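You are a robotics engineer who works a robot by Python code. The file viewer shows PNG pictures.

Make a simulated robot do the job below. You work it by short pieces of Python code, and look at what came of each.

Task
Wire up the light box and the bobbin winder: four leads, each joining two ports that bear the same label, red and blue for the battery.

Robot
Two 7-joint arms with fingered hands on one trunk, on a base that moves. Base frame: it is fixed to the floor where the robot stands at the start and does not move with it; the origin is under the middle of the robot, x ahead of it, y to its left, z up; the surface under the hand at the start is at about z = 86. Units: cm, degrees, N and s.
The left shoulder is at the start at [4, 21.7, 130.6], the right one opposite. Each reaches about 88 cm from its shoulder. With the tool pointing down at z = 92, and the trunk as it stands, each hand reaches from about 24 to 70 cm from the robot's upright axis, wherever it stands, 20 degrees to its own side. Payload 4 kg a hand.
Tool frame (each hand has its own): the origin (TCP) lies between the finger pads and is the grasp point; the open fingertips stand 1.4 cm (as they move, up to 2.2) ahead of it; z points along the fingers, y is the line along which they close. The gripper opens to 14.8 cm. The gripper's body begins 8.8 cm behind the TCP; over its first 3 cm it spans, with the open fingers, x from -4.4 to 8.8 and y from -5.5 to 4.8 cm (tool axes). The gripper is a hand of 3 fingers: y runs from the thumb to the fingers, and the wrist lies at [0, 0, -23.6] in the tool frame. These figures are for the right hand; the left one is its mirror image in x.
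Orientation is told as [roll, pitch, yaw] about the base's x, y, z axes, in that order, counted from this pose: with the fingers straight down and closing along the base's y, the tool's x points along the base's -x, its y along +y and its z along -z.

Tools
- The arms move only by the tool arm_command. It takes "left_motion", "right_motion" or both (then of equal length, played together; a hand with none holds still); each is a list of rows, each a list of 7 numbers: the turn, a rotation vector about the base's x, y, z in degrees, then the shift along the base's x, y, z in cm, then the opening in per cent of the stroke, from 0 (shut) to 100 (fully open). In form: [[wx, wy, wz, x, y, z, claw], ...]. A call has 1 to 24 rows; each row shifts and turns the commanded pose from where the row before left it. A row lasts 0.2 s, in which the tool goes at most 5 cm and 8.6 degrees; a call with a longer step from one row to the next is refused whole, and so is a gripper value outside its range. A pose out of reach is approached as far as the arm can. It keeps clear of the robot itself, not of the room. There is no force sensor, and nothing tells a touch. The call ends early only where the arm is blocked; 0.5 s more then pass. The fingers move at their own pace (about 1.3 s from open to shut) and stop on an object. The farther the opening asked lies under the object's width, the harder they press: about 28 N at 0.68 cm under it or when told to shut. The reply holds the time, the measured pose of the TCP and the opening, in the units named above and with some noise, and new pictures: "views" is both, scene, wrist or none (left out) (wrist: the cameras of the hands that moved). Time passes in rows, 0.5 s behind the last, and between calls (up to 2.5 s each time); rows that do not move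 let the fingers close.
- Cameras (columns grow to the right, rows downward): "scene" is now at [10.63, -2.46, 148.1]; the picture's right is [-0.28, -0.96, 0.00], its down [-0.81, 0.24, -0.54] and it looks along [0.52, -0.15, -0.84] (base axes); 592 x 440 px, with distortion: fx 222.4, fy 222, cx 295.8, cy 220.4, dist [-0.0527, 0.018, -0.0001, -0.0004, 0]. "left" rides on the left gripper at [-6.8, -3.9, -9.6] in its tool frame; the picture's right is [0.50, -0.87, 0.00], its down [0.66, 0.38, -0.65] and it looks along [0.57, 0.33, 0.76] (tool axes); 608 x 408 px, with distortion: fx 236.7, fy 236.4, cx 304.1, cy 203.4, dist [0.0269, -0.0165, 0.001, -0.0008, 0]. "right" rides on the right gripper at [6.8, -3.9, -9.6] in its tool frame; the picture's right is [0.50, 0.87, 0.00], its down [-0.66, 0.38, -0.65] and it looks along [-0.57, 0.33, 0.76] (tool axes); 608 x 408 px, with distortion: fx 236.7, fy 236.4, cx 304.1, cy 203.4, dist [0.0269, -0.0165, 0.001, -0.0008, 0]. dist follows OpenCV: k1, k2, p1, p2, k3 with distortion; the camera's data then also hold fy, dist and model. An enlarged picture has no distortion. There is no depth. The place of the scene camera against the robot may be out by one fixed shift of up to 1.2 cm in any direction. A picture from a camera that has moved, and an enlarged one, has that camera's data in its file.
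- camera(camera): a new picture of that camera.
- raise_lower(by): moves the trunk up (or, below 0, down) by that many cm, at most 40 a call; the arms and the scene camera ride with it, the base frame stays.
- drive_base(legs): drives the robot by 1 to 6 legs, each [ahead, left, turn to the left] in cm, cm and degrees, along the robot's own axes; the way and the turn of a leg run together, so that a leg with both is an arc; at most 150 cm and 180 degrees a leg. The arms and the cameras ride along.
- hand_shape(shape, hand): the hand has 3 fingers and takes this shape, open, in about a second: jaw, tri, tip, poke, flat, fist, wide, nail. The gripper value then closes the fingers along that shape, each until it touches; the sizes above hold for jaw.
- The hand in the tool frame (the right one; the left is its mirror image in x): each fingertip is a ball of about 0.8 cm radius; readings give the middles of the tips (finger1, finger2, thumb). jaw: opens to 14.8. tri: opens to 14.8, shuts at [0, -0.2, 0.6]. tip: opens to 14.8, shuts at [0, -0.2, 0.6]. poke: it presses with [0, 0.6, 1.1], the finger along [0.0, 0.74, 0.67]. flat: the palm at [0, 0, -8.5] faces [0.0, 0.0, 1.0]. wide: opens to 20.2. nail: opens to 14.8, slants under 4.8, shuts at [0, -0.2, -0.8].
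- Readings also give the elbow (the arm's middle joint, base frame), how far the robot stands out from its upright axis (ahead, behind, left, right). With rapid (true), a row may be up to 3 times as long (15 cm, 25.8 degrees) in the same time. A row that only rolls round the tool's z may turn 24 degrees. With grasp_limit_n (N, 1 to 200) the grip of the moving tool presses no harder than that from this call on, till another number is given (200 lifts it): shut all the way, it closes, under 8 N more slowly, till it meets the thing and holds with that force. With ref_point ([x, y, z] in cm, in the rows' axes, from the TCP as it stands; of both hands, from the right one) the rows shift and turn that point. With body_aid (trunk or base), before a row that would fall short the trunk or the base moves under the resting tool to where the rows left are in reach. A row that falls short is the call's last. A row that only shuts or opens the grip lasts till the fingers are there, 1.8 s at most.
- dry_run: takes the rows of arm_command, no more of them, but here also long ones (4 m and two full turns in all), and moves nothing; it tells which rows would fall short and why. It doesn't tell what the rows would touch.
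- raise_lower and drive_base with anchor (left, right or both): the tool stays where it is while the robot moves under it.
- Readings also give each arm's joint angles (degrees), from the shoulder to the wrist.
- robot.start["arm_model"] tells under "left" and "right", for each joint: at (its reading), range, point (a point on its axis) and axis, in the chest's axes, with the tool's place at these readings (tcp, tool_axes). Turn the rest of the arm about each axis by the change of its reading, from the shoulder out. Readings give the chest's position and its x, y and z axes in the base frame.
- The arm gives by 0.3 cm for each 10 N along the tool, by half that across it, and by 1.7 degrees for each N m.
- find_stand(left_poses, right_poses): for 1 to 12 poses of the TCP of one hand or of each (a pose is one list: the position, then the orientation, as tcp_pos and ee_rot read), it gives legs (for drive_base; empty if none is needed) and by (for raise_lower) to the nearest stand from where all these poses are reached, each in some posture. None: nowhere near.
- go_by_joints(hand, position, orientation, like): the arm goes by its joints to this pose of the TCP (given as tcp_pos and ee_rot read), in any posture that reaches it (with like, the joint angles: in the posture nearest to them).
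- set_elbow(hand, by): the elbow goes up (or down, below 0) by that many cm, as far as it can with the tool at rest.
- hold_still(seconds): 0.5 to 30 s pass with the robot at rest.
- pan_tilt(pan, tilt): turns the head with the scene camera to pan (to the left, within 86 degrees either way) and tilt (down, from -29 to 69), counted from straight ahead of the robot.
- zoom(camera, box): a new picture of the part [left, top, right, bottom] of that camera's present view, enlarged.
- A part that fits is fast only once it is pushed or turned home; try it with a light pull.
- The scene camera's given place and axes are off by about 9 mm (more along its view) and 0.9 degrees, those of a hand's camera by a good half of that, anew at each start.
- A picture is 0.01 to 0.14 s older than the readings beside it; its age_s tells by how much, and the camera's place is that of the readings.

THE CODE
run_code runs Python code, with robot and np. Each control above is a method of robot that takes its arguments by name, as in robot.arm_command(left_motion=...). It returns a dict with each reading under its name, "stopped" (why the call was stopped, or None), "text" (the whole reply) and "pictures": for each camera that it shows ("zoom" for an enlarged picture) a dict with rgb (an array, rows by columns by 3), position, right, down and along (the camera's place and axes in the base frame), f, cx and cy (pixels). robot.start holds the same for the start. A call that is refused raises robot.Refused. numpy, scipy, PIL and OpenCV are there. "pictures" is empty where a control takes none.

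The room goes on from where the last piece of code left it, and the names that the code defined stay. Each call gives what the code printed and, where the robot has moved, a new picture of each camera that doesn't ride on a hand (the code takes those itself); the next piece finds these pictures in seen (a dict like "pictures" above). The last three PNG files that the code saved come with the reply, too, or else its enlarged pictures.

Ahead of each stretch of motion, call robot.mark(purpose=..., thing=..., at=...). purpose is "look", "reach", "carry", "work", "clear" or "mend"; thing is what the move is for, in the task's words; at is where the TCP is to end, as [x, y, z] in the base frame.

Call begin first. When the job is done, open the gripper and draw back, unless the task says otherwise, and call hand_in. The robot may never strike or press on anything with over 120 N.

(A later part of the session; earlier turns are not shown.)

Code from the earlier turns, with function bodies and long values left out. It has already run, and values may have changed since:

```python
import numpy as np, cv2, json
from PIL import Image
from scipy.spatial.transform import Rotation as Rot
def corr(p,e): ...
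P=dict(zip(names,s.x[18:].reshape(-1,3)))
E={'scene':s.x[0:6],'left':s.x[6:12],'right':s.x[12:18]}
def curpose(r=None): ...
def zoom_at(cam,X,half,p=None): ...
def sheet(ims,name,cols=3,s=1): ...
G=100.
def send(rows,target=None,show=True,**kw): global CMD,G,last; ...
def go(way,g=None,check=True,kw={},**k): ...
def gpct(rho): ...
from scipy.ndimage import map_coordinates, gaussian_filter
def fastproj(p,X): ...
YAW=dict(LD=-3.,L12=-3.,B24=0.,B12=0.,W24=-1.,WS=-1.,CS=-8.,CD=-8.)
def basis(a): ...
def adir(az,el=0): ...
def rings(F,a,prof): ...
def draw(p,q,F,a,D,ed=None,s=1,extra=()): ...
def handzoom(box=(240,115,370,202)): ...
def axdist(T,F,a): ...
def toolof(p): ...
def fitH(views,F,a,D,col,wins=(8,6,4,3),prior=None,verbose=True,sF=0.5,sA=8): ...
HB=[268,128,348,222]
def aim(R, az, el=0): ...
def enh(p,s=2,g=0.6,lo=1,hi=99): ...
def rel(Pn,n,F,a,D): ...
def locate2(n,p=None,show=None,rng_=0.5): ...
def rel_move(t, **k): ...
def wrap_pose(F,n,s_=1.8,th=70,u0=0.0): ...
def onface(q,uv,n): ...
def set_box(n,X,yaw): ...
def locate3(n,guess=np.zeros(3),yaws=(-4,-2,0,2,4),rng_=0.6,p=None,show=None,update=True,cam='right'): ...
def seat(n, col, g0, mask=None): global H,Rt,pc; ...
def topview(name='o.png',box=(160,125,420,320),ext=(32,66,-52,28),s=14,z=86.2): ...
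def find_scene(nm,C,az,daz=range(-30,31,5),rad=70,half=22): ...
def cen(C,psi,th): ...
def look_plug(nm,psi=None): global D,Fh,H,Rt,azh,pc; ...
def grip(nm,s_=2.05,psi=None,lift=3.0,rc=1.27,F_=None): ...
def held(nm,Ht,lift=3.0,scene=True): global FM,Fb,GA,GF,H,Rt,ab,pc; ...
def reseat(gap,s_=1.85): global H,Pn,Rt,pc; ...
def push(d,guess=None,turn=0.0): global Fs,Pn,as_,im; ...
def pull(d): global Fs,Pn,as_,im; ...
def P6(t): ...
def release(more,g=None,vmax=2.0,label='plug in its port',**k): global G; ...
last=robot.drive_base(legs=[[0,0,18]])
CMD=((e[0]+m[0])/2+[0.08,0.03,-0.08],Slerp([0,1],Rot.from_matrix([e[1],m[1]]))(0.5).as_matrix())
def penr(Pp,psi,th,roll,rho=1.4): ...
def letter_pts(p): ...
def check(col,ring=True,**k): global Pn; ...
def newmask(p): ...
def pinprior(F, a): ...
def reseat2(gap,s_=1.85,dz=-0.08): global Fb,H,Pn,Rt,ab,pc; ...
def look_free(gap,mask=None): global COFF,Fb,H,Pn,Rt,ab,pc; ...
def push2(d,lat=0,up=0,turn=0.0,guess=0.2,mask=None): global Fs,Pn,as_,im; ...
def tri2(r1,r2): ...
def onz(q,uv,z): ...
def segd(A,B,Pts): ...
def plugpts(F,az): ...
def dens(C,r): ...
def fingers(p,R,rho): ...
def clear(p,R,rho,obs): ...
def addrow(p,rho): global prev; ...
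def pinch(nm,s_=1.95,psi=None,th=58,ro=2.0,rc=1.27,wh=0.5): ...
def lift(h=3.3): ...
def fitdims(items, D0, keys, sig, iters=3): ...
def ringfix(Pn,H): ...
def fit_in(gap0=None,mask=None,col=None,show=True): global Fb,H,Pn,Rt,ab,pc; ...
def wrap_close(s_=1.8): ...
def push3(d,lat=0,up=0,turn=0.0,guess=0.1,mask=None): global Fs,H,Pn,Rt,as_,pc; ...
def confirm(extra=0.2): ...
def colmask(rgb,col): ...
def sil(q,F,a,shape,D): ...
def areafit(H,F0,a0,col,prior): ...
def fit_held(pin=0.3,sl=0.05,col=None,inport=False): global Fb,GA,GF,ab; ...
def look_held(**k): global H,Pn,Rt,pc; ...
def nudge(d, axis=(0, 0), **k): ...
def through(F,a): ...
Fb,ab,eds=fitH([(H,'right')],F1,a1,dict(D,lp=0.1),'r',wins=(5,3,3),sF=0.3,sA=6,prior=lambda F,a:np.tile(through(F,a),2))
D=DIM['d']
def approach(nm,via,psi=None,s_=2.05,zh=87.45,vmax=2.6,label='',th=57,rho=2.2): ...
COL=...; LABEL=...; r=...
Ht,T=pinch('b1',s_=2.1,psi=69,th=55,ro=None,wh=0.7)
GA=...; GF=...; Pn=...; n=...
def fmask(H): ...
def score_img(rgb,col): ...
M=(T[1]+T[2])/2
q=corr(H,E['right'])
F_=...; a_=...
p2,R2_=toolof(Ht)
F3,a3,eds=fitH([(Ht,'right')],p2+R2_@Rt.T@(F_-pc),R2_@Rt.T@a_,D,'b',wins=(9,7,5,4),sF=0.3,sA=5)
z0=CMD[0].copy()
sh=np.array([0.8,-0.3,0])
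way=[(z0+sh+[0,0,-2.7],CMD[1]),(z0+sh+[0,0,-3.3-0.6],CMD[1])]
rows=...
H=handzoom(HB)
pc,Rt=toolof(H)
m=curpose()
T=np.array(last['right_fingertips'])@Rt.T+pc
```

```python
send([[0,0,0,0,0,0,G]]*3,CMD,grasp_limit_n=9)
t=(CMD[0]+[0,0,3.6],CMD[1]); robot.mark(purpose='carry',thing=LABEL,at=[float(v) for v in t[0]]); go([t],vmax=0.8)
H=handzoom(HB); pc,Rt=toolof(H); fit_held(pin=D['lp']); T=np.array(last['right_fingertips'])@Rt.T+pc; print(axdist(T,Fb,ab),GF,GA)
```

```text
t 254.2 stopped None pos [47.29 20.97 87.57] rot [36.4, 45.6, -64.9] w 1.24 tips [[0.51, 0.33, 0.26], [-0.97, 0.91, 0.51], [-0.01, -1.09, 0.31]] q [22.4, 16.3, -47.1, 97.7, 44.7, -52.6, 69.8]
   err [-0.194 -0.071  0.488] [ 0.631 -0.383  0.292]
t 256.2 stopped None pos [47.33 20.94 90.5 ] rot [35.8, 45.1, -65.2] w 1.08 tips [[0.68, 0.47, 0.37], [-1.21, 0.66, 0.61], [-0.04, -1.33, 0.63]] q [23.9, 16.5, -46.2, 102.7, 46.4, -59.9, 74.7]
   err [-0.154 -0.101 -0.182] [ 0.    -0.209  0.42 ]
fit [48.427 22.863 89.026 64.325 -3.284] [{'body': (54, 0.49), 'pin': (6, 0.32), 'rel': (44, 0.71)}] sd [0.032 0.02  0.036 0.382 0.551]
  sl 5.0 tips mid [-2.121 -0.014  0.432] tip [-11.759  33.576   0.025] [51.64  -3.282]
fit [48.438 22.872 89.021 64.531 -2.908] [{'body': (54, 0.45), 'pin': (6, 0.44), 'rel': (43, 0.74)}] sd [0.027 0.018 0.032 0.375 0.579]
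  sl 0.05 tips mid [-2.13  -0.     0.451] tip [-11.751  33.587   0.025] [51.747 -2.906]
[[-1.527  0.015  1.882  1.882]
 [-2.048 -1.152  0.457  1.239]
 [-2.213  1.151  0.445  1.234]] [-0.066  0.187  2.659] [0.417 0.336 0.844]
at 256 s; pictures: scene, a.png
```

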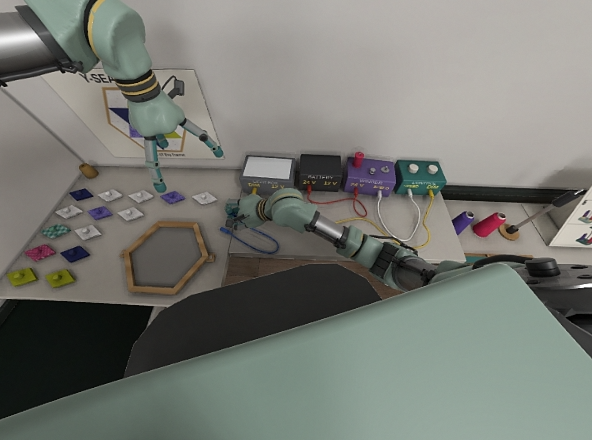

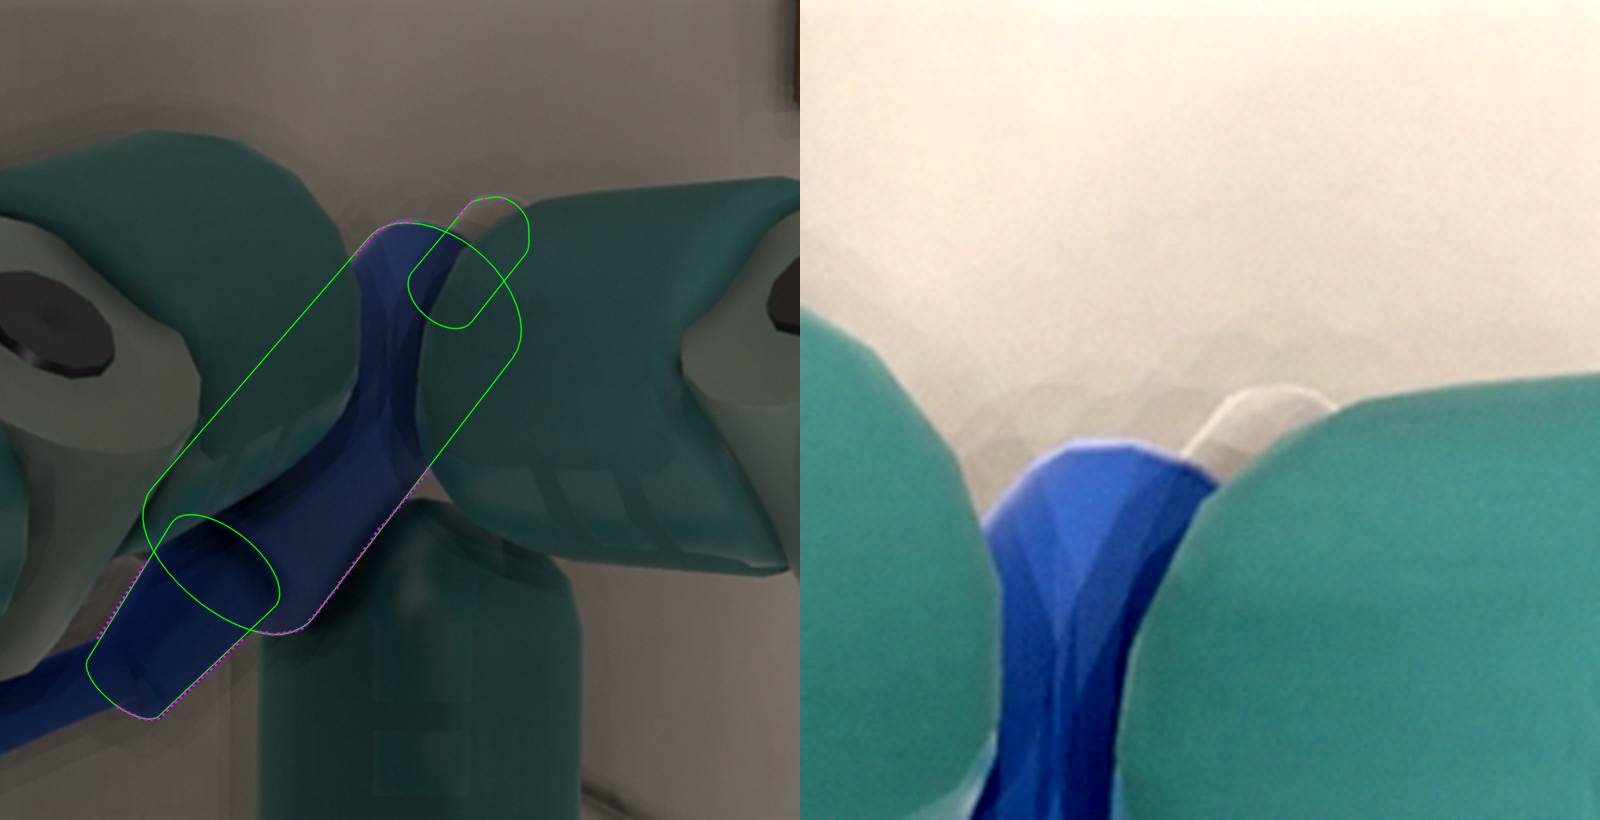

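```python
def cordline(p,cam,col,c,rad=5,z=86.15):
    q=corr(p,E[cam]); m=colmask(p['rgb'],col); yy,xx=np.nonzero(m); Rq=np.array([q['right'],q['down'],q['along']])
    d=np.c_[(xx-q['cx'])/q['f'],(yy-q['cy'])/q['f'],np.ones(len(xx))]@Rq; o=np.array(q['position']); X=o+d*((z-o[2])/d[:,2])[:,None]
    return X[np.linalg.norm(X[:,:2]-c,axis=1)<rad]
S1=zoom_at('scene',np.array([47,-3,86.15]),30); X=cordline(S1,'scene','y',np.array([47,-3]),8); print(len(X),X[:,1].min(),X[:,1].max()); cy=np.polyfit(X[:,1],X[:,0],2); print([round(np.polyval(cy,y),2) for y in (2,0,-2.5,-5,-8)])
def body_pose(Pt,s_,az,R=None,el=None):
    R=CMD[1] if R is None else R; a=R@GA; R=aim(R,az,np.degrees(np.arcsin(a[2])) if el is None else el); return np.array(Pt,float)-R@(GF-GA*s_),R
XC=np.array([np.polyval(cy,-2.5),-2.5]); way=[body_pose([47.0,12,91.0],2.42,62),body_pose([XC[0],1.0,90.0],2.42,57),body_pose([XC[0],XC[1],87.5],2.42,56)]
robot.mark(purpose='carry',thing='first blue plug toward the battery, resting it on the way to get a deeper hold',at=[float(v) for v in way[-1][0]])
r=go(way,vmax=2.2,wmax=5)
if r is not None:
    H=handzoom(HB); pc,Rt=toolof(H); fit_held(pin=D['lp']); T=np.array(last['right_fingertips'])@Rt.T+pc; print(axdist(T,Fb,ab))
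    Hz=robot.zoom(camera='right',box=[190,70,440,290])['pictures']['zoom']; Image.fromarray(np.clip((cv2.resize(Hz['rgb'],None,fx=2,fy=2,interpolation=cv2.INTER_CUBIC)/170.)**0.8*255,0,255).astype(np.uint8)).save('b.png')
    Xh=cordline(Hz,'right','y',XC,7); o=axdist(Xh,Fb,ab); k=np.polyfit(o[:,1],o[:,0],1); k2=np.polyfit(o[:,1],o[:,0],2); print('cord crosses the axis at s',k,k2,o[:,1].min(),o[:,1].max(),'plug z',(Fb-2.4*ab))
    topview('c.png',box=(230,170,390,289),ext=(30,62,-16,28),s=24)
```

```text
Traceback (most recent call last):
  File "code171", line 6, in <module>
    S1=zoom_at('scene',np.array([47,-3,86.15]),30); X=cordline(S1,'scene','y',np.array([47,-3]),8); print(len(X),X[:,1].min(),X[:,1].max()); cy=np.polyfit(X[:,1],X[:,0],2); print([round(np.polyval(cy,y),2) for y in (2,0,-2.5,-5,-8)])
                                                                                                                 ~~~~~~~~~~^^
ValueError: zero-size array to reduction operation minimum which has no identity
at 256 s; pictures: 758_zoom.png
```

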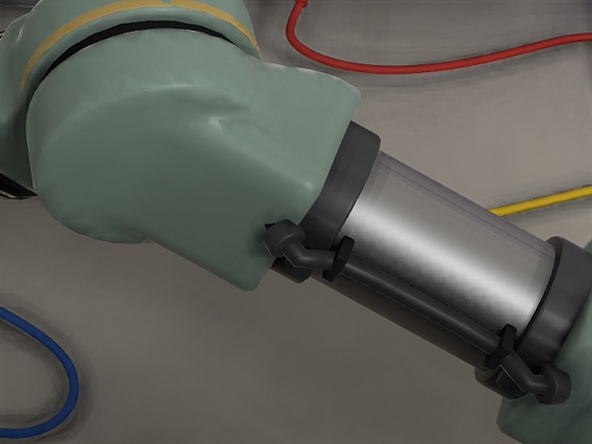

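```python
def body_pose(Pt,s_,az,R=None,el=None):
    R=CMD[1] if R is None else R; a=R@GA; R=aim(R,az,np.degrees(np.arcsin(a[2])) if el is None else el); return np.array(Pt,float)-R@(GF-GA*s_),R
XC=np.array([46.85,-2.5]); way=[body_pose([47.0,12,91.0],2.42,62),body_pose([XC[0],1.0,90.0],2.42,57),body_pose([XC[0],XC[1],87.6],2.42,56)]
robot.mark(purpose='carry',thing='first blue plug toward the battery, resting it on the way to get a deeper hold',at=[float(v) for v in way[-1][0]])
r=go(way,vmax=2.2,wmax=5)
def crossing():
    global H,pc,Rt,T
    H=handzoom(HB); pc,Rt=toolof(H); fit_held(pin=D['lp']); T=np.array(last['right_fingertips'])@Rt.T+pc; print(axdist(T,Fb,ab))
    Hz=robot.zoom(camera='right',box=[190,70,440,290])['pictures']['zoom']; Image.fromarray(np.clip((cv2.resize(Hz['rgb'],None,fx=2,fy=2,interpolation=cv2.INTER_CUBIC)/170.)**0.8*255,0,255).astype(np.uint8)).save('b.png')
    Xh=cordline(Hz,'right','y',XC,7); o=axdist(Xh,Fb,ab); k=np.polyfit(o[:,1],o[:,0],1); k2=np.polyfit(o[:,1],o[:,0],2); print('cord crosses the axis at s',k,k2,o[:,1].min(),o[:,1].max(),'plug',(Fb-2.4*ab),'pc-CMD',pc-CMD[0])
if r is not None: crossing(); topview('c.png',box=(230,170,390,289),ext=(30,62,-16,28),s=24)
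```

```text
t 260.3 stopped None pos [46.95 -2.61 88.86] rot [35.8, 45.1, -73.7] w 1.23 tips [[0.73, 0.41, 0.32], [-1.2, 0.76, 0.67], [-0.04, -1.22, 0.52]] q [2.0, 47.5, -32.8, 119.1, 49.7, -40.7, 70.5]
   err [-0.007 -0.29  -0.112] [-0.03  -0.207  0.172]
fit [48.243 -0.918 87.513 55.617 -3.761] [{'body': (45, 0.46), 'pin': (6, 0.2), 'rel': (38, 0.84)}] sd [0.043 0.02  0.044 0.535 0.783]
  sl 5.0 tips mid [-2.081 -0.05   0.426] tip [-11.737   9.724  -1.496] [47.296 -3.758]
fit [48.276 -0.904 87.484 56.02  -3.192] [{'body': (46, 0.42), 'pin': (5, 0.26), 'rel': (41, 0.95)}] sd [0.037 0.021 0.032 0.593 0.921]
  sl 0.05 tips mid [-2.108 -0.016  0.475] tip [-11.709   9.742  -1.516] [47.549 -3.19 ]
[[-1.571  0.162  1.885  1.892]
 [-1.957 -1.156  0.441  1.237]
 [-2.26   1.123  0.509  1.233]]
cord crosses the axis at s [ 1.524 -2.2  ] [ 0.072  1.488 -2.617] -3.5594483782664783 3.914025295340663 plug [46.937 -2.891 87.617] pc-CMD [ 0.014 -0.36  -0.022]
at 260 s; pictures: scene, a.png, b.png, c.png
```

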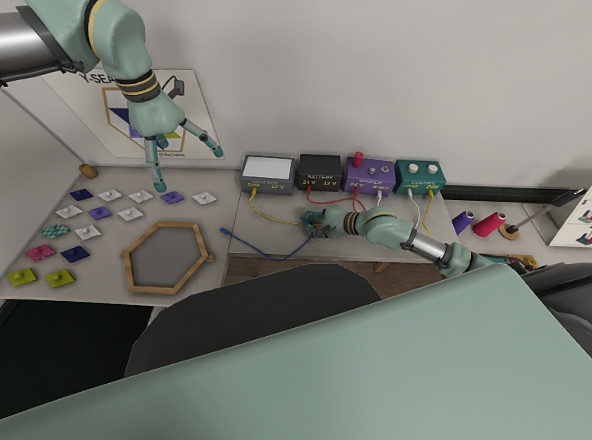

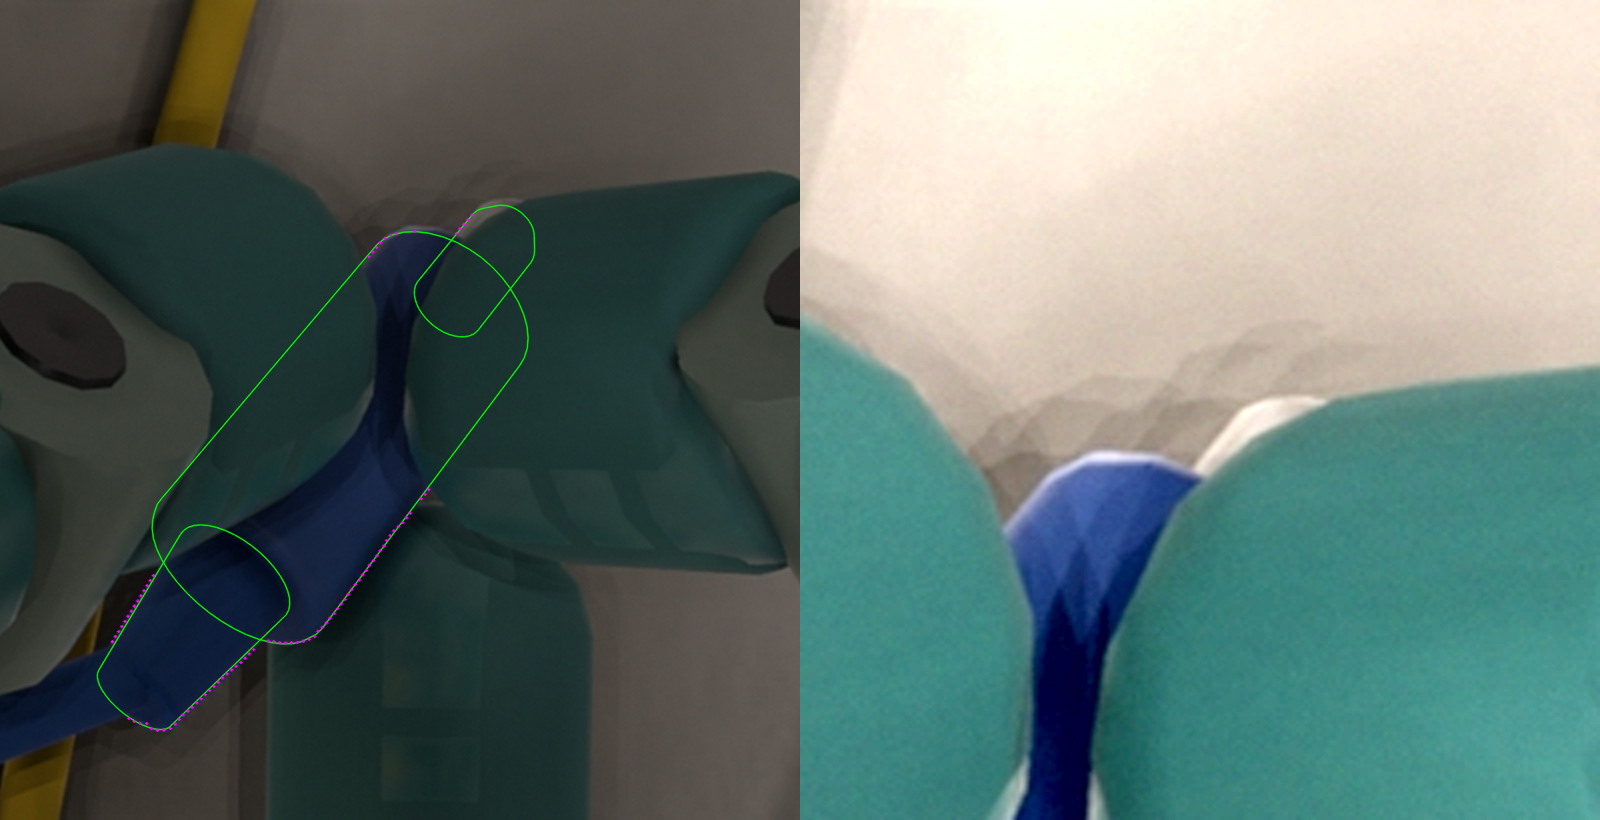

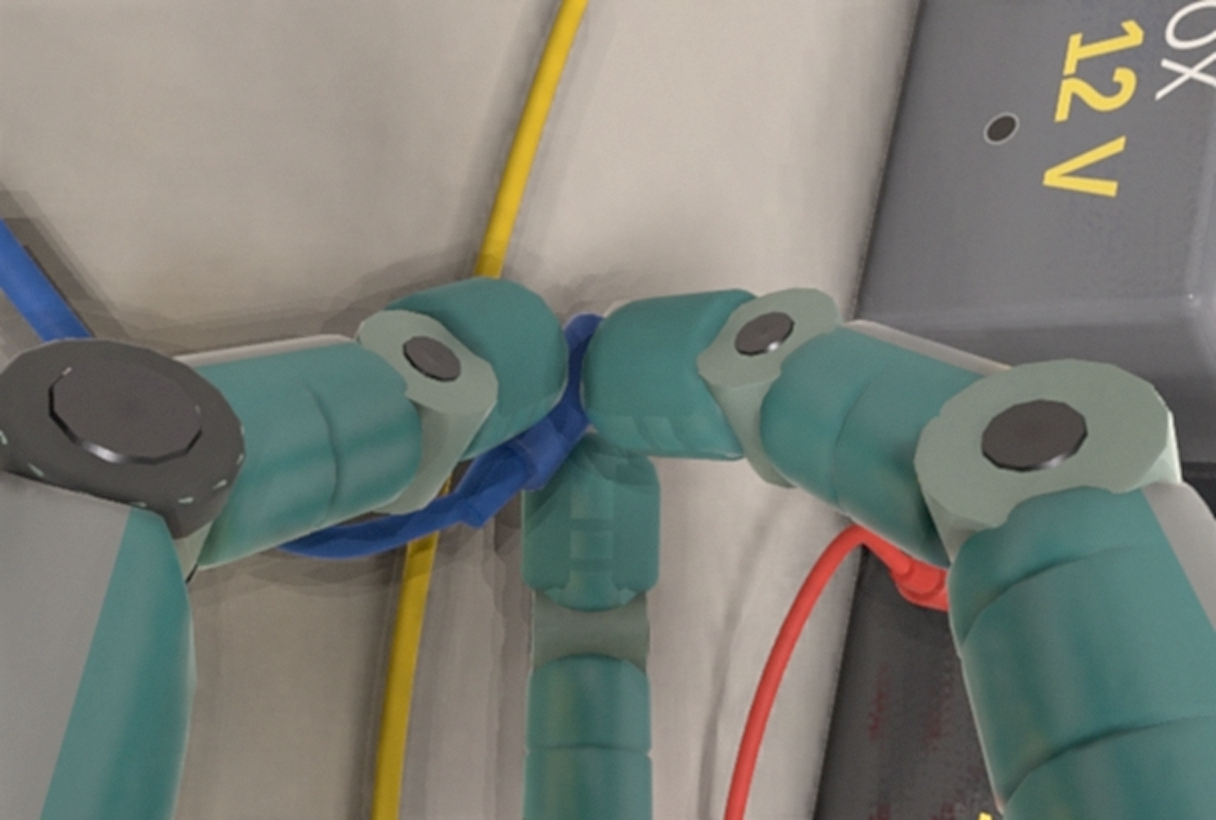

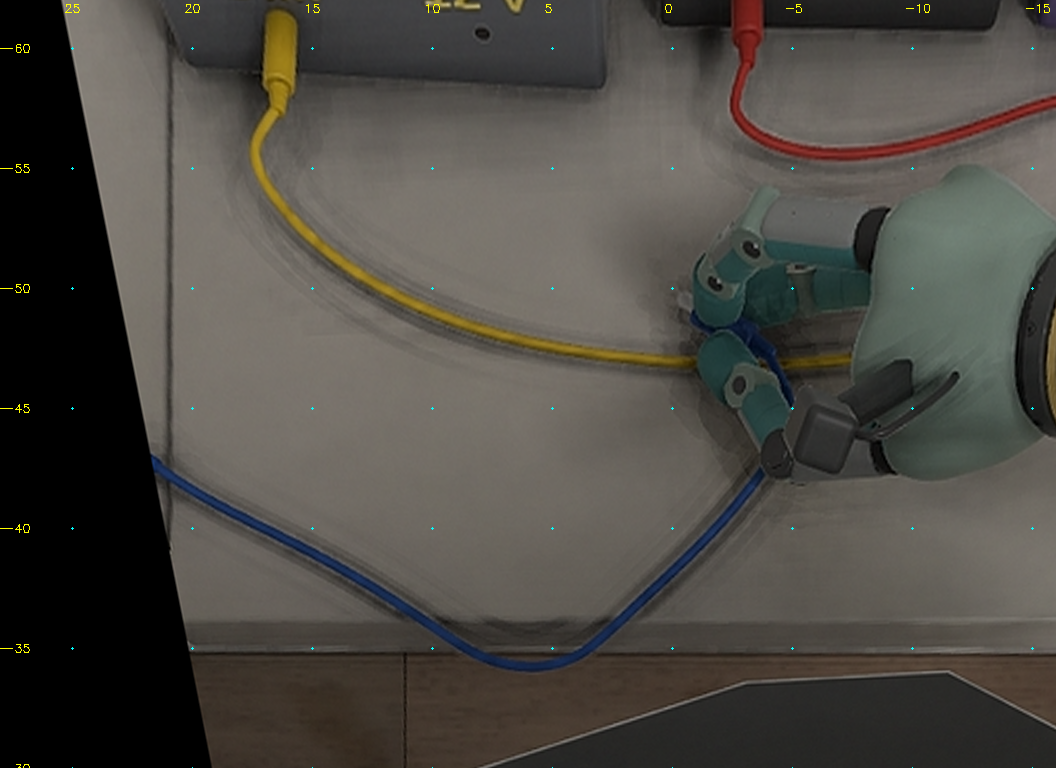

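```python
a_=adir(56); d1=-a_*0.2+[0,0,-0.8]; t=(CMD[0]+d1,CMD[1])
robot.mark(purpose='mend',thing='first blue plug: seating it deeper between the fingertips',at=[float(v) for v in t[0]+[0,0,-0.7]])
send([[0,0,0,*[float(v) for v in -a_*0.2+[0,0,-0.35]],G],[0,0,0,0,0,-0.3,G],[0,0,0,0,0,-0.15,G]],t,show=False)
t=(CMD[0]+[0,0,-0.7],CMD[1]); send([[0,0,0,0,0,0,G],[0,0,0,0,0,-0.25,G],[0,0,0,0,0,-0.25,G],[0,0,0,0,0,-0.2,G]],t,grasp_limit_n=1.5)
m=curpose(); print(np.array(last['right_fingertips'])@m[1].T+m[0]); crossing()
```

```text
t 262.4 stopped None pos [46.8  -2.6  87.66] rot [36.2, 45.2, -73.5] w 1.17 tips [[0.93, 0.46, 0.47], [-1.12, 0.99, 0.57], [0.08, -1.06, 0.49]] q [1.5, 46.8, -33.6, 117.0, 49.1, -38.1, 68.3]
   err [-0.045 -0.115  0.188] [ 0.145 -0.45   0.088]
[[47.214 -1.714 88.244]
 [48.138 -3.119 86.953]
 [46.035 -2.012 86.997]]
fit [48.047 -1.026 86.246 58.013 -4.926] [{'body': (47, 0.52), 'pin': (6, 0.64), 'rel': (32, 1.03)}] sd [0.052 0.026 0.045 0.757 1.106]
  sl 5.0 tips mid [-2.066 -0.034  0.441] tip [-11.966   9.636  -2.782] [48.522 -4.92 ]
fit [48.1   -1.056 86.147 56.626 -7.231] [{'body': (39, 0.47), 'pin': (5, 0.45), 'rel': (30, 1.25)}] sd [0.043 0.022 0.039 0.643 0.926]
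  sl 0.05 tips mid [-2.097 -0.022  0.456] tip [-11.896   9.59   -2.919] [47.576 -7.212]
[[-1.479  0.339  1.812  1.843]
 [-1.98  -1.205  0.448  1.285]
 [-2.213  1.16   0.463  1.249]]
cord crosses the axis at s [ 2.262 -3.563] [ 0.133  2.075 -3.862] -2.151799518081339 3.5581874975028316 plug [46.791 -3.044 86.449] pc-CMD [-0.125 -0.305  0.077]
at 264 s; pictures: scene, a.png, b.png
```

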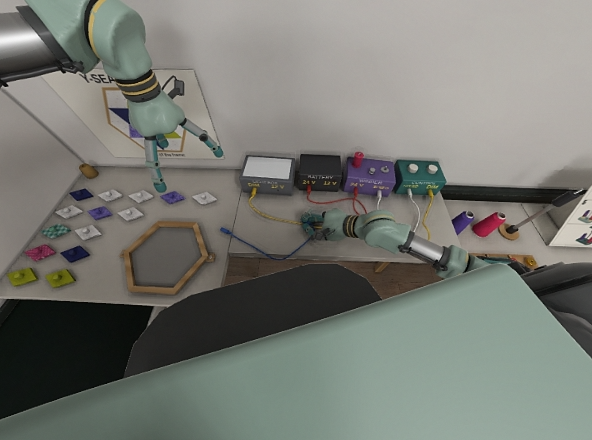

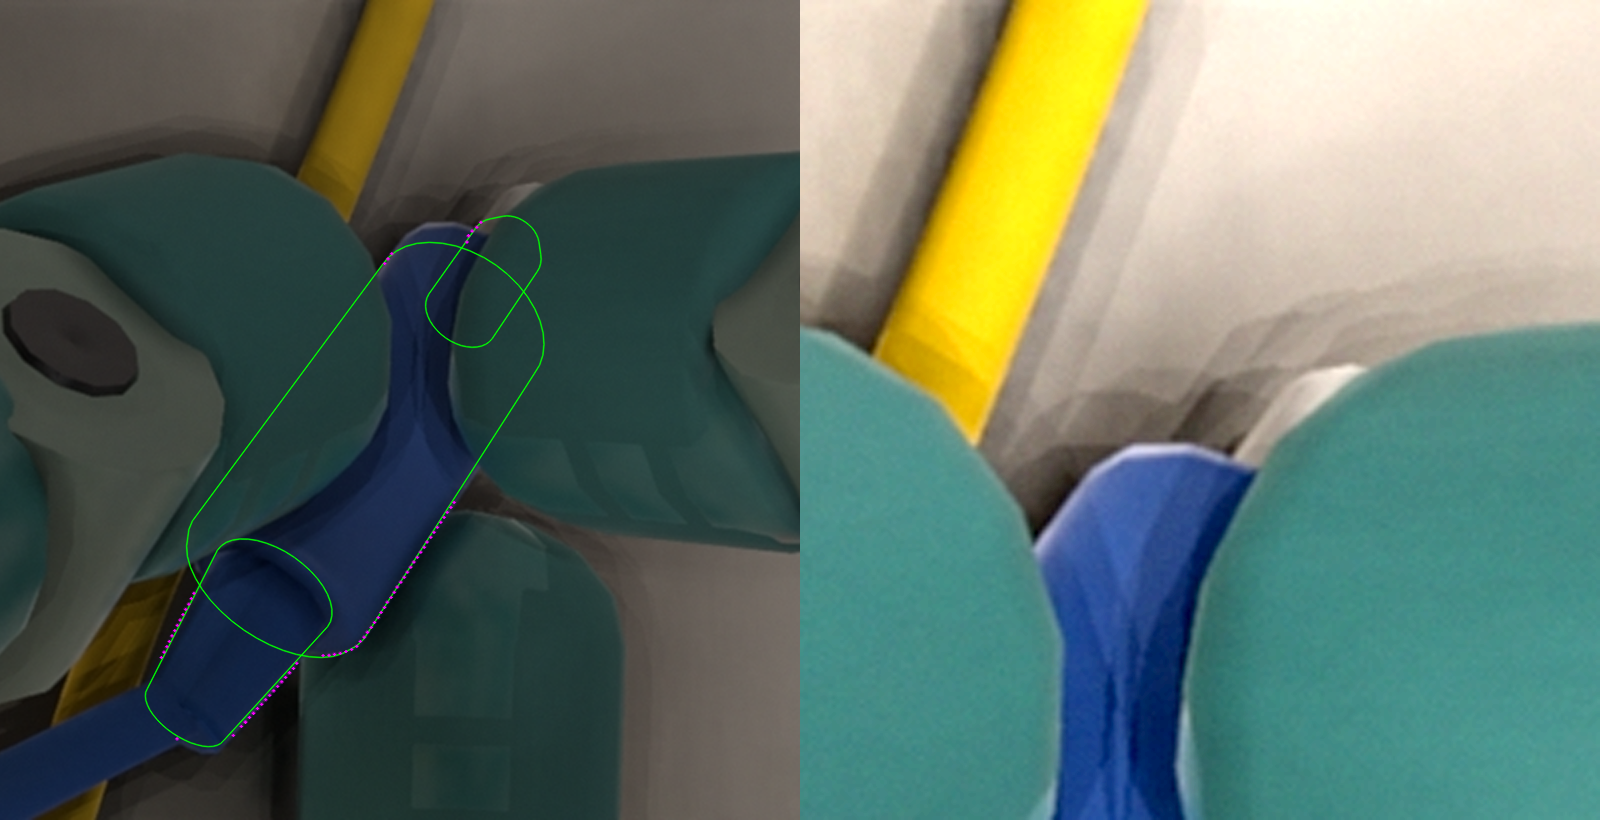

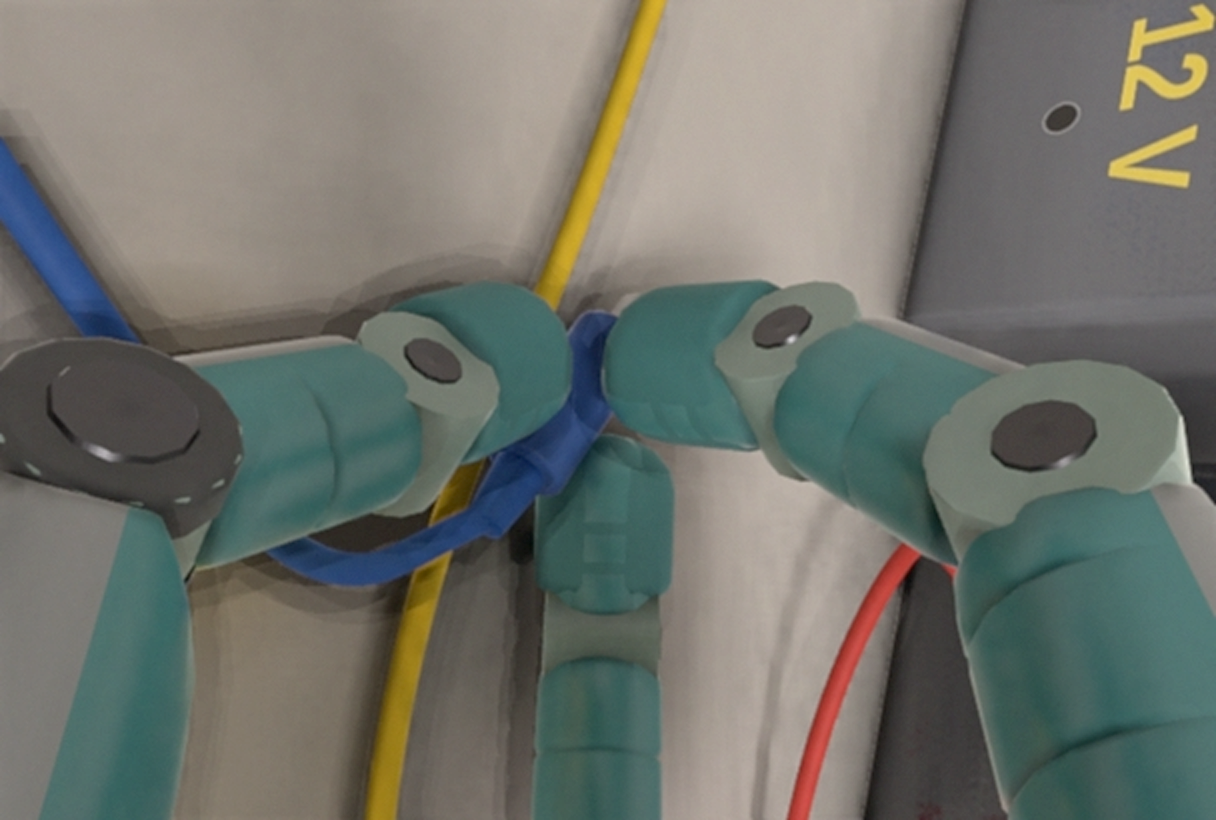

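```python
S1=zoom_at('scene',np.array([58.5,9,91]),34); qs=corr(S1,E['scene']); nL=adir(YAW['L12']); eL=basis(nL)[1]
im=cv2.resize(np.clip((S1['rgb']/170.)**0.8*255,0,255).astype(np.uint8),None,fx=2,fy=2,interpolation=cv2.INTER_CUBIC)
for z in (91.5,92,92.5,93):
    for y0,y1 in ((-4.5,-3),(1,2.5)):
        A=fastproj(qs,[np.r_[(P['L12']+eL*t)[:2],z] for t in (y0,y1)]); A=((A+.5)*2-.5).astype(int); cv2.line(im,tuple(A[0]),tuple(A[1]),(0,255,0),1); cv2.putText(im,str(z),tuple(A[0]),0,0.4,(0,255,0),1)
A=((fastproj(qs,[P['L12'],P['LD']])+.5)*2-.5).astype(int)
for a_ in A: cv2.circle(im,tuple(a_),3,(0,255,255),-1)
Image.fromarray(im).save('a.png')
Hz=robot.zoom(camera='right',box=[350,20,590,181])['pictures']['zoom']; qh=corr(Hz,E['right'])
im=cv2.resize(np.clip((Hz['rgb']/170.)**0.8*255,0,255).astype(np.uint8),None,fx=2,fy=2,interpolation=cv2.INTER_CUBIC)
for z in (91.5,92,92.5,93):
    A=fastproj(qh,[np.r_[(P['L12']+eL*t)[:2],z] for t in (-3,-1.5)]); A=((A+.5)*2-.5).astype(int); cv2.line(im,tuple(A[0]),tuple(A[1]),(0,255,0),1); cv2.putText(im,str(z),tuple(A[0]),0,0.4,(0,255,0),1)
cv2.circle(im,tuple(((fastproj(qh,[P['L12']])[0]+.5)*2-.5).astype(int)),3,(0,255,255),-1)
Image.fromarray(im).save('b.png')
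```

```text
at 268 s; pictures: a.png, b.png
```

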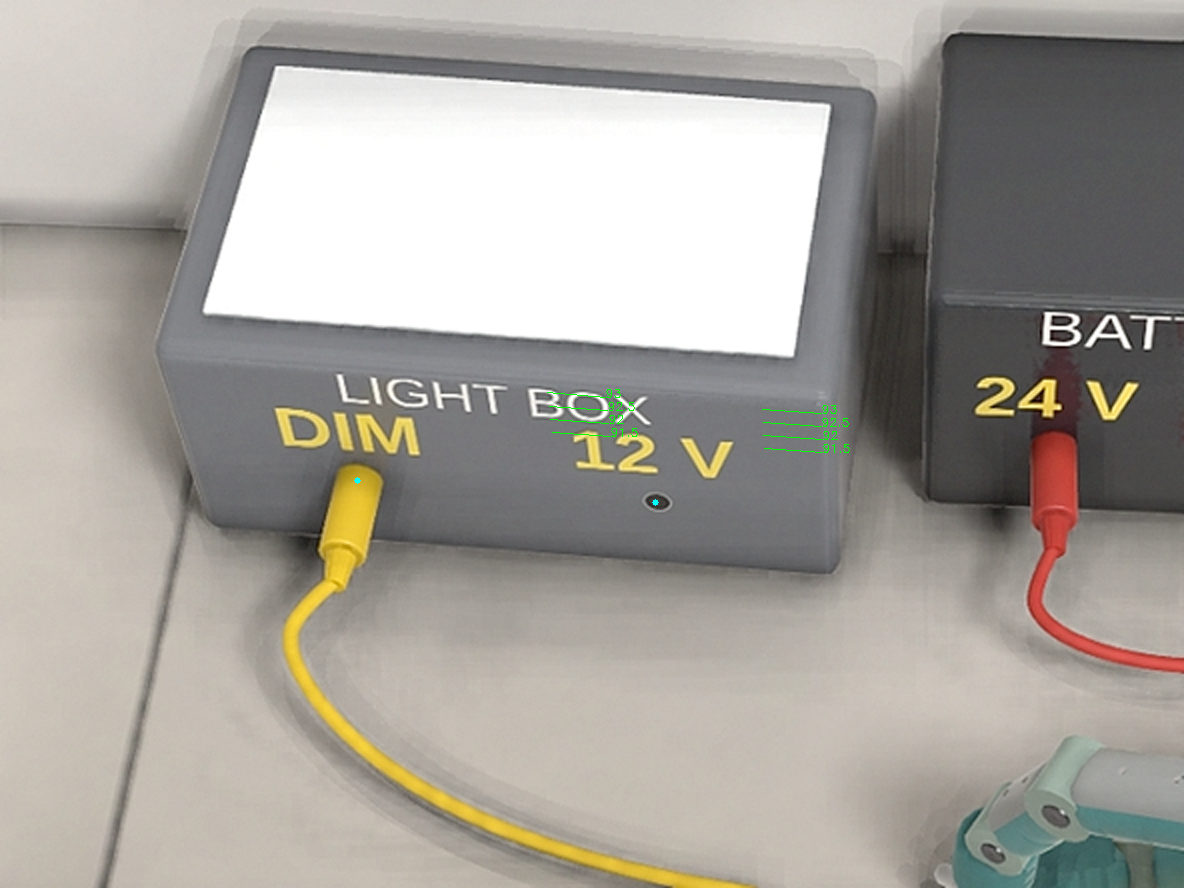

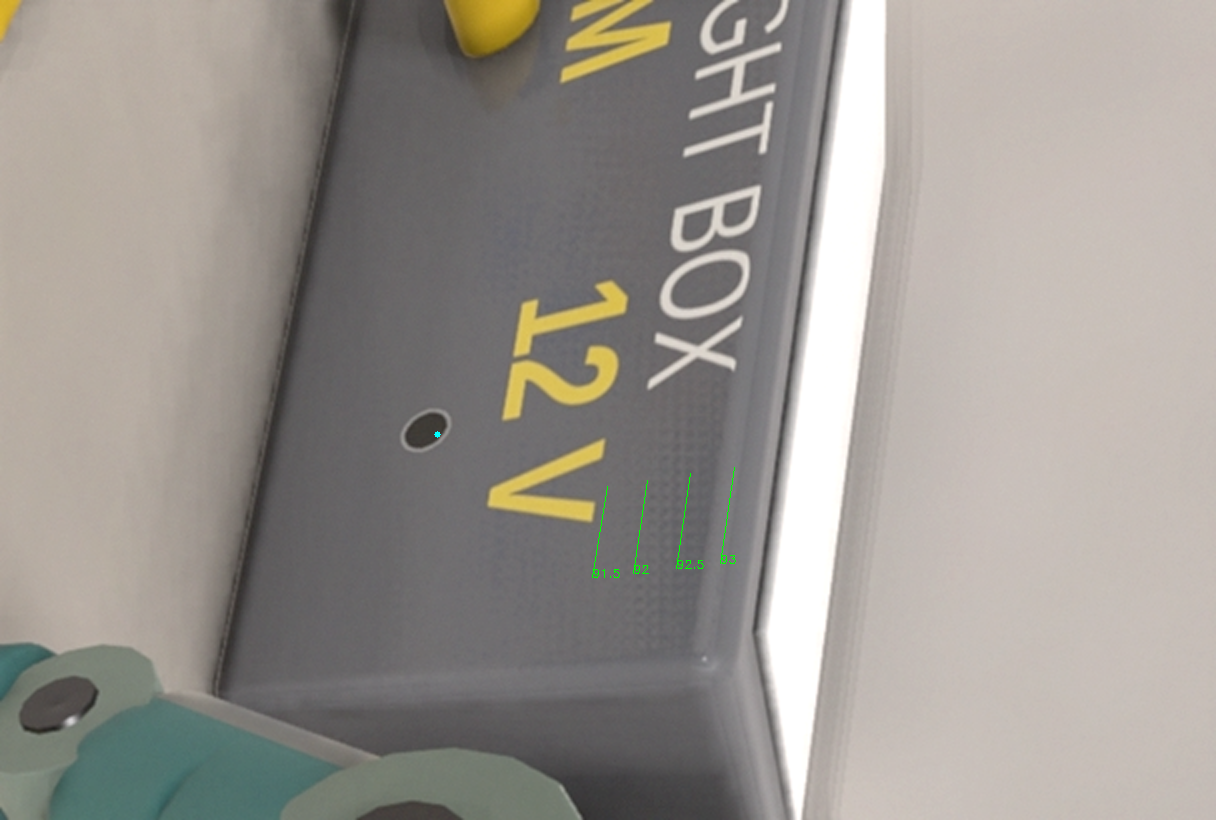

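```python
send([[0,0,0,0,0,0,G]]*2,CMD,show=False,grasp_limit_n=7)
dR=Rot.from_rotvec([0,0,np.radians(-5)]).as_matrix(); M=(T[1]+T[2])/2; l_=basis(adir(56))[1]
p1=(CMD[0]+[0,0,0.75],CMD[1]); p2_=(CMD[0]+[0,0,1.0]+l_*0.35-adir(56)*0.3+(dR-np.eye(3))@(pc-M),dR@CMD[1])
go([p1,p2_],vmax=0.45,wmax=3)
def fit_held(pin=0.3,sl=0.05,col=None,wins=(8,5,3)):
    global Fb,ab,GF,GA
    col=col or COL; q=corr(H,E['right']); H['fm']=fmask(H); T=np.array(last['right_fingertips'])@Rt.T+pc; M=(T[1]+T[2])/2; nn,e1,e2=basis(adir(YAW[n]))
    F1,a1=areafit(H,pc+Rt@GF,Rt@GA,col,lambda F,a:np.array([axdist(M[None],F,a)[0,1]/0.05]))
    for s_ in (5.0,sl):
        F,a,eds=fitH([(H,'right')],F1+a1*0.03,a1,dict(D,lp=pin),col,wins=wins,sF=0.3,sA=5,prior=lambda F,a:np.ones(4)*axdist(M[None],F,a)[0,1]/s_/2)
        print('  sl',s_,'tips mid',axdist(M[None],F,a)[0,:3],'tip',*rel(Pn,n,F,a,D))
    Fb,ab=F,a; GF,GA=Rt.T@(Fb-pc),Rt.T@ab
    im=draw(H,q,Fb,ab,D,eds[0],2,extra=fastproj(q,Pn))
    cv2.polylines(im,[np.round(((fastproj(q,rings(Pn,nn,[(0,0.357)]))+.5)*2-.5)*8).astype(np.int32)],True,(0,255,255),1,cv2.LINE_AA,3)
    sheet([im[:,200:1000],enh({'rgb':H['rgb'][0:205,230:430]},4,0.8,1,96)],'a.png',2)
    return rel(Pn,n,Fb,ab,D)
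_cm=colmask
def colmask(rgb,col):
    if col!='b': return _cm(rgb,col)
    f=gaussian_filter(rgb.astype(float),(1,1,0)); r,g,b=f[...,0],f[...,1],f[...,2]; return (b>g*1.22+2)&(b>r*1.25+2)
GF,GA=np.array([-0.03,0.19,2.64]),np.array([0.43,0.325,0.84]); GA/=np.linalg.norm(GA)
crossing()
```

```text
t 273.0 stopped None pos [46.3  -2.63 88.44] rot [35.6, 45.2, -79.0] w 0.84 tips [[0.89, 0.5, 0.54], [-1.07, 0.88, 0.64], [-0.04, -1.25, 0.63]] q [-2.8, 42.9, -28.4, 121.2, 42.8, -45.0, 76.5]
   err [-0.085 -0.117 -0.032] [ 0.023 -0.046  0.014]
fit [47.902 -0.884 86.844 52.269 -3.173] [{'body': (67, 0.57), 'pin': (12, 0.36), 'rel': (34, 1.18)}] sd [0.035 0.012 0.033 0.367 0.505]
  sl 5.0 tips mid [-2.152 -0.     0.565] tip [-12.033   9.725  -2.156] [45.368 -3.171]
fit [47.903 -0.884 86.843 52.275 -3.166] [{'body': (67, 0.57), 'pin': (12, 0.36), 'rel': (34, 1.18)}] sd [0.029 0.011 0.028 0.316 0.45 ]
  sl 0.05 tips mid [-2.152  0.     0.567] tip [-12.032   9.725  -2.157] [45.371 -3.165]
[[-1.399  0.182  1.969  1.977]
 [-2.032 -1.174  0.643  1.338]
 [-2.273  1.175  0.491  1.273]]
cord crosses the axis at s [ 1.322 -1.816] [ 0.069  1.316 -2.27 ] -4.138484545497221 3.9209142309173215 plug [46.437 -2.779 86.975] pc-CMD [ 0.017 -0.136 -0.11 ]
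at 273 s; pictures: scene, a.png, b.png
```

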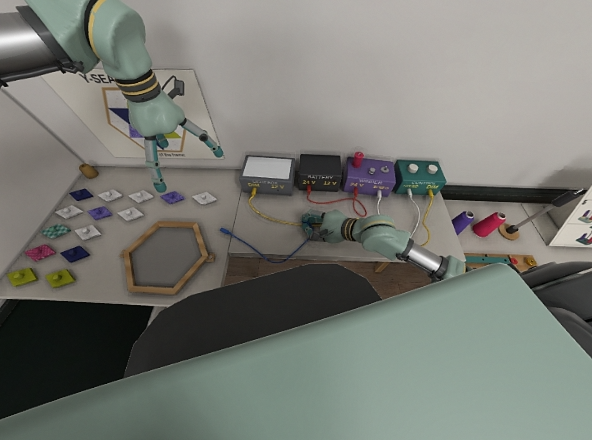

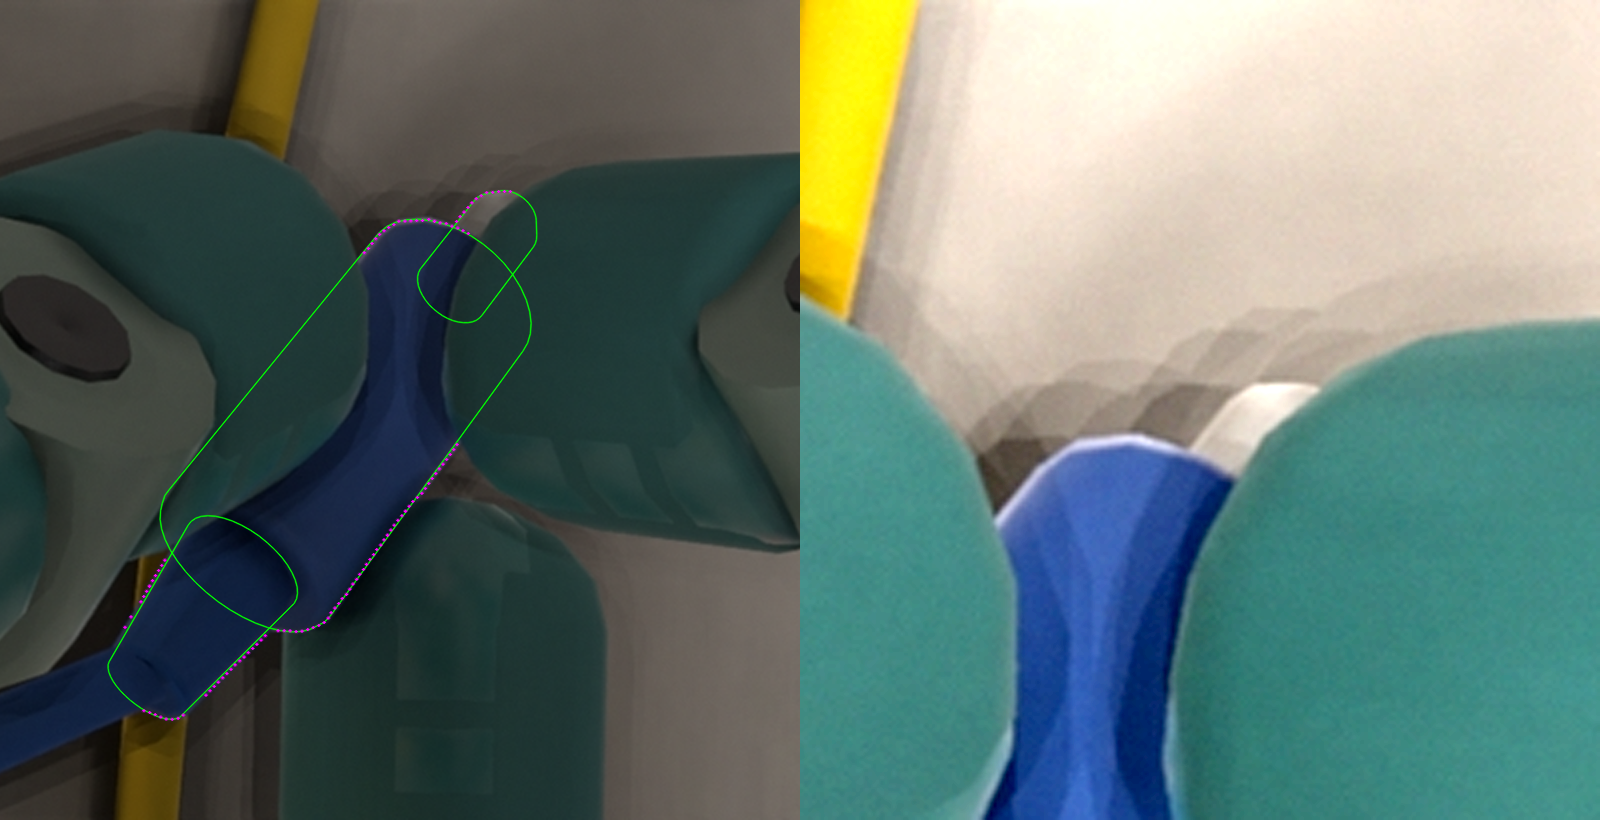

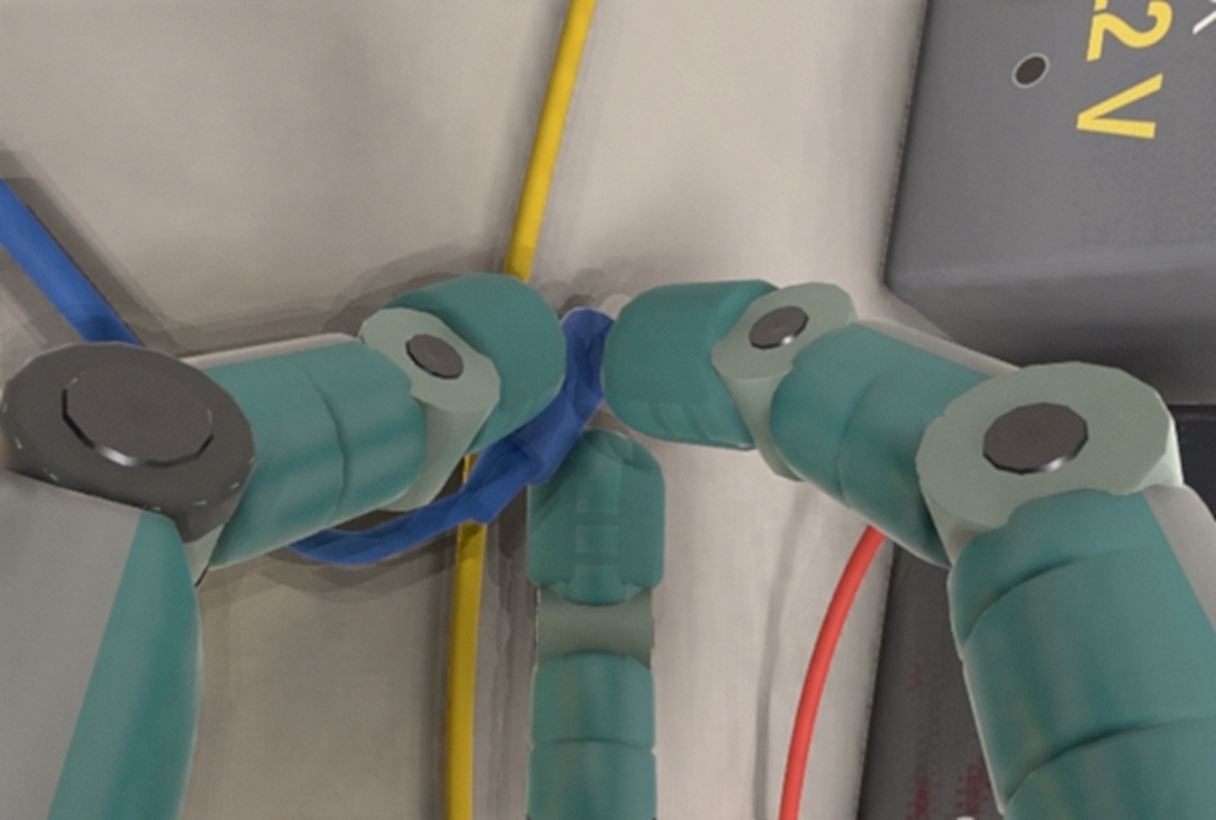

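```python
import inspect
robot.mark(purpose='mend',thing='first blue plug: deeper hold',at=[float(v) for v in CMD[0]+[0,0,-0.7]])
t=(CMD[0]+[0,0,-0.08],CMD[1])
send([[0,0,0,0,0,-0.08,G],[0,0,0,0,0,0,gpct(1.7)],[0,0,0,0,0,0,gpct(1.7)]],t,show=False)
G=gpct(1.7)
H=handzoom(HB); pc,Rt=toolof(H); m=curpose(); T=np.array(last['right_fingertips'])@m[1].T+m[0]; print(T.round(2)); print(np.array(last['right_fingertips']))
Hz=robot.zoom(camera='right',box=[190,70,440,290])['pictures']['zoom']; Image.fromarray(np.clip((cv2.resize(Hz['rgb'],None,fx=2,fy=2,interpolation=cv2.INTER_CUBIC)/170.)**0.8*255,0,255).astype(np.uint8)).save('b.png')
H['fm']=fmask(H)
F,a,eds=fitH([(H,'right')],Fb+[0,0,-0.2],ab,dict(D,lp=D['lp']),COL,wins=(8,5,3),sF=0.3,sA=6)
print(F,a,np.degrees(np.arcsin(a[2])),F-2.05*a)
T=np.array(last['right_fingertips'])@Rt.T+pc; print(axdist(T,F,a))
Image.fromarray(draw(H,corr(H,E['right']),F,a,D,eds[0],2)).save('a.png')
```

```text
[[47.05 -1.43 89.42]
 [47.62 -3.47 87.4 ]
 [45.08 -1.77 87.42]]
[[ 1.4   0.75  0.6 ]
 [-1.52  0.93  0.64]
 [ 0.01 -1.71  0.61]]
fit [48.025 -1.001 86.521 49.319 -4.11 ] [{'body': (28, 0.51), 'pin': (8, 1.14), 'rel': (12, 0.86)}] sd [0.083 0.019 0.082 0.629 1.026]
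[48.025 -1.001 86.521] [ 0.65   0.756 -0.072] -4.1097248651338525 [46.692 -2.551 86.668]
[[-1.112  0.38   2.733  2.76 ]
 [-2.144 -1.381  0.637  1.521]
 [-2.508  1.649  0.629  1.765]]
at 275 s; pictures: scene, b.png, a.png
```

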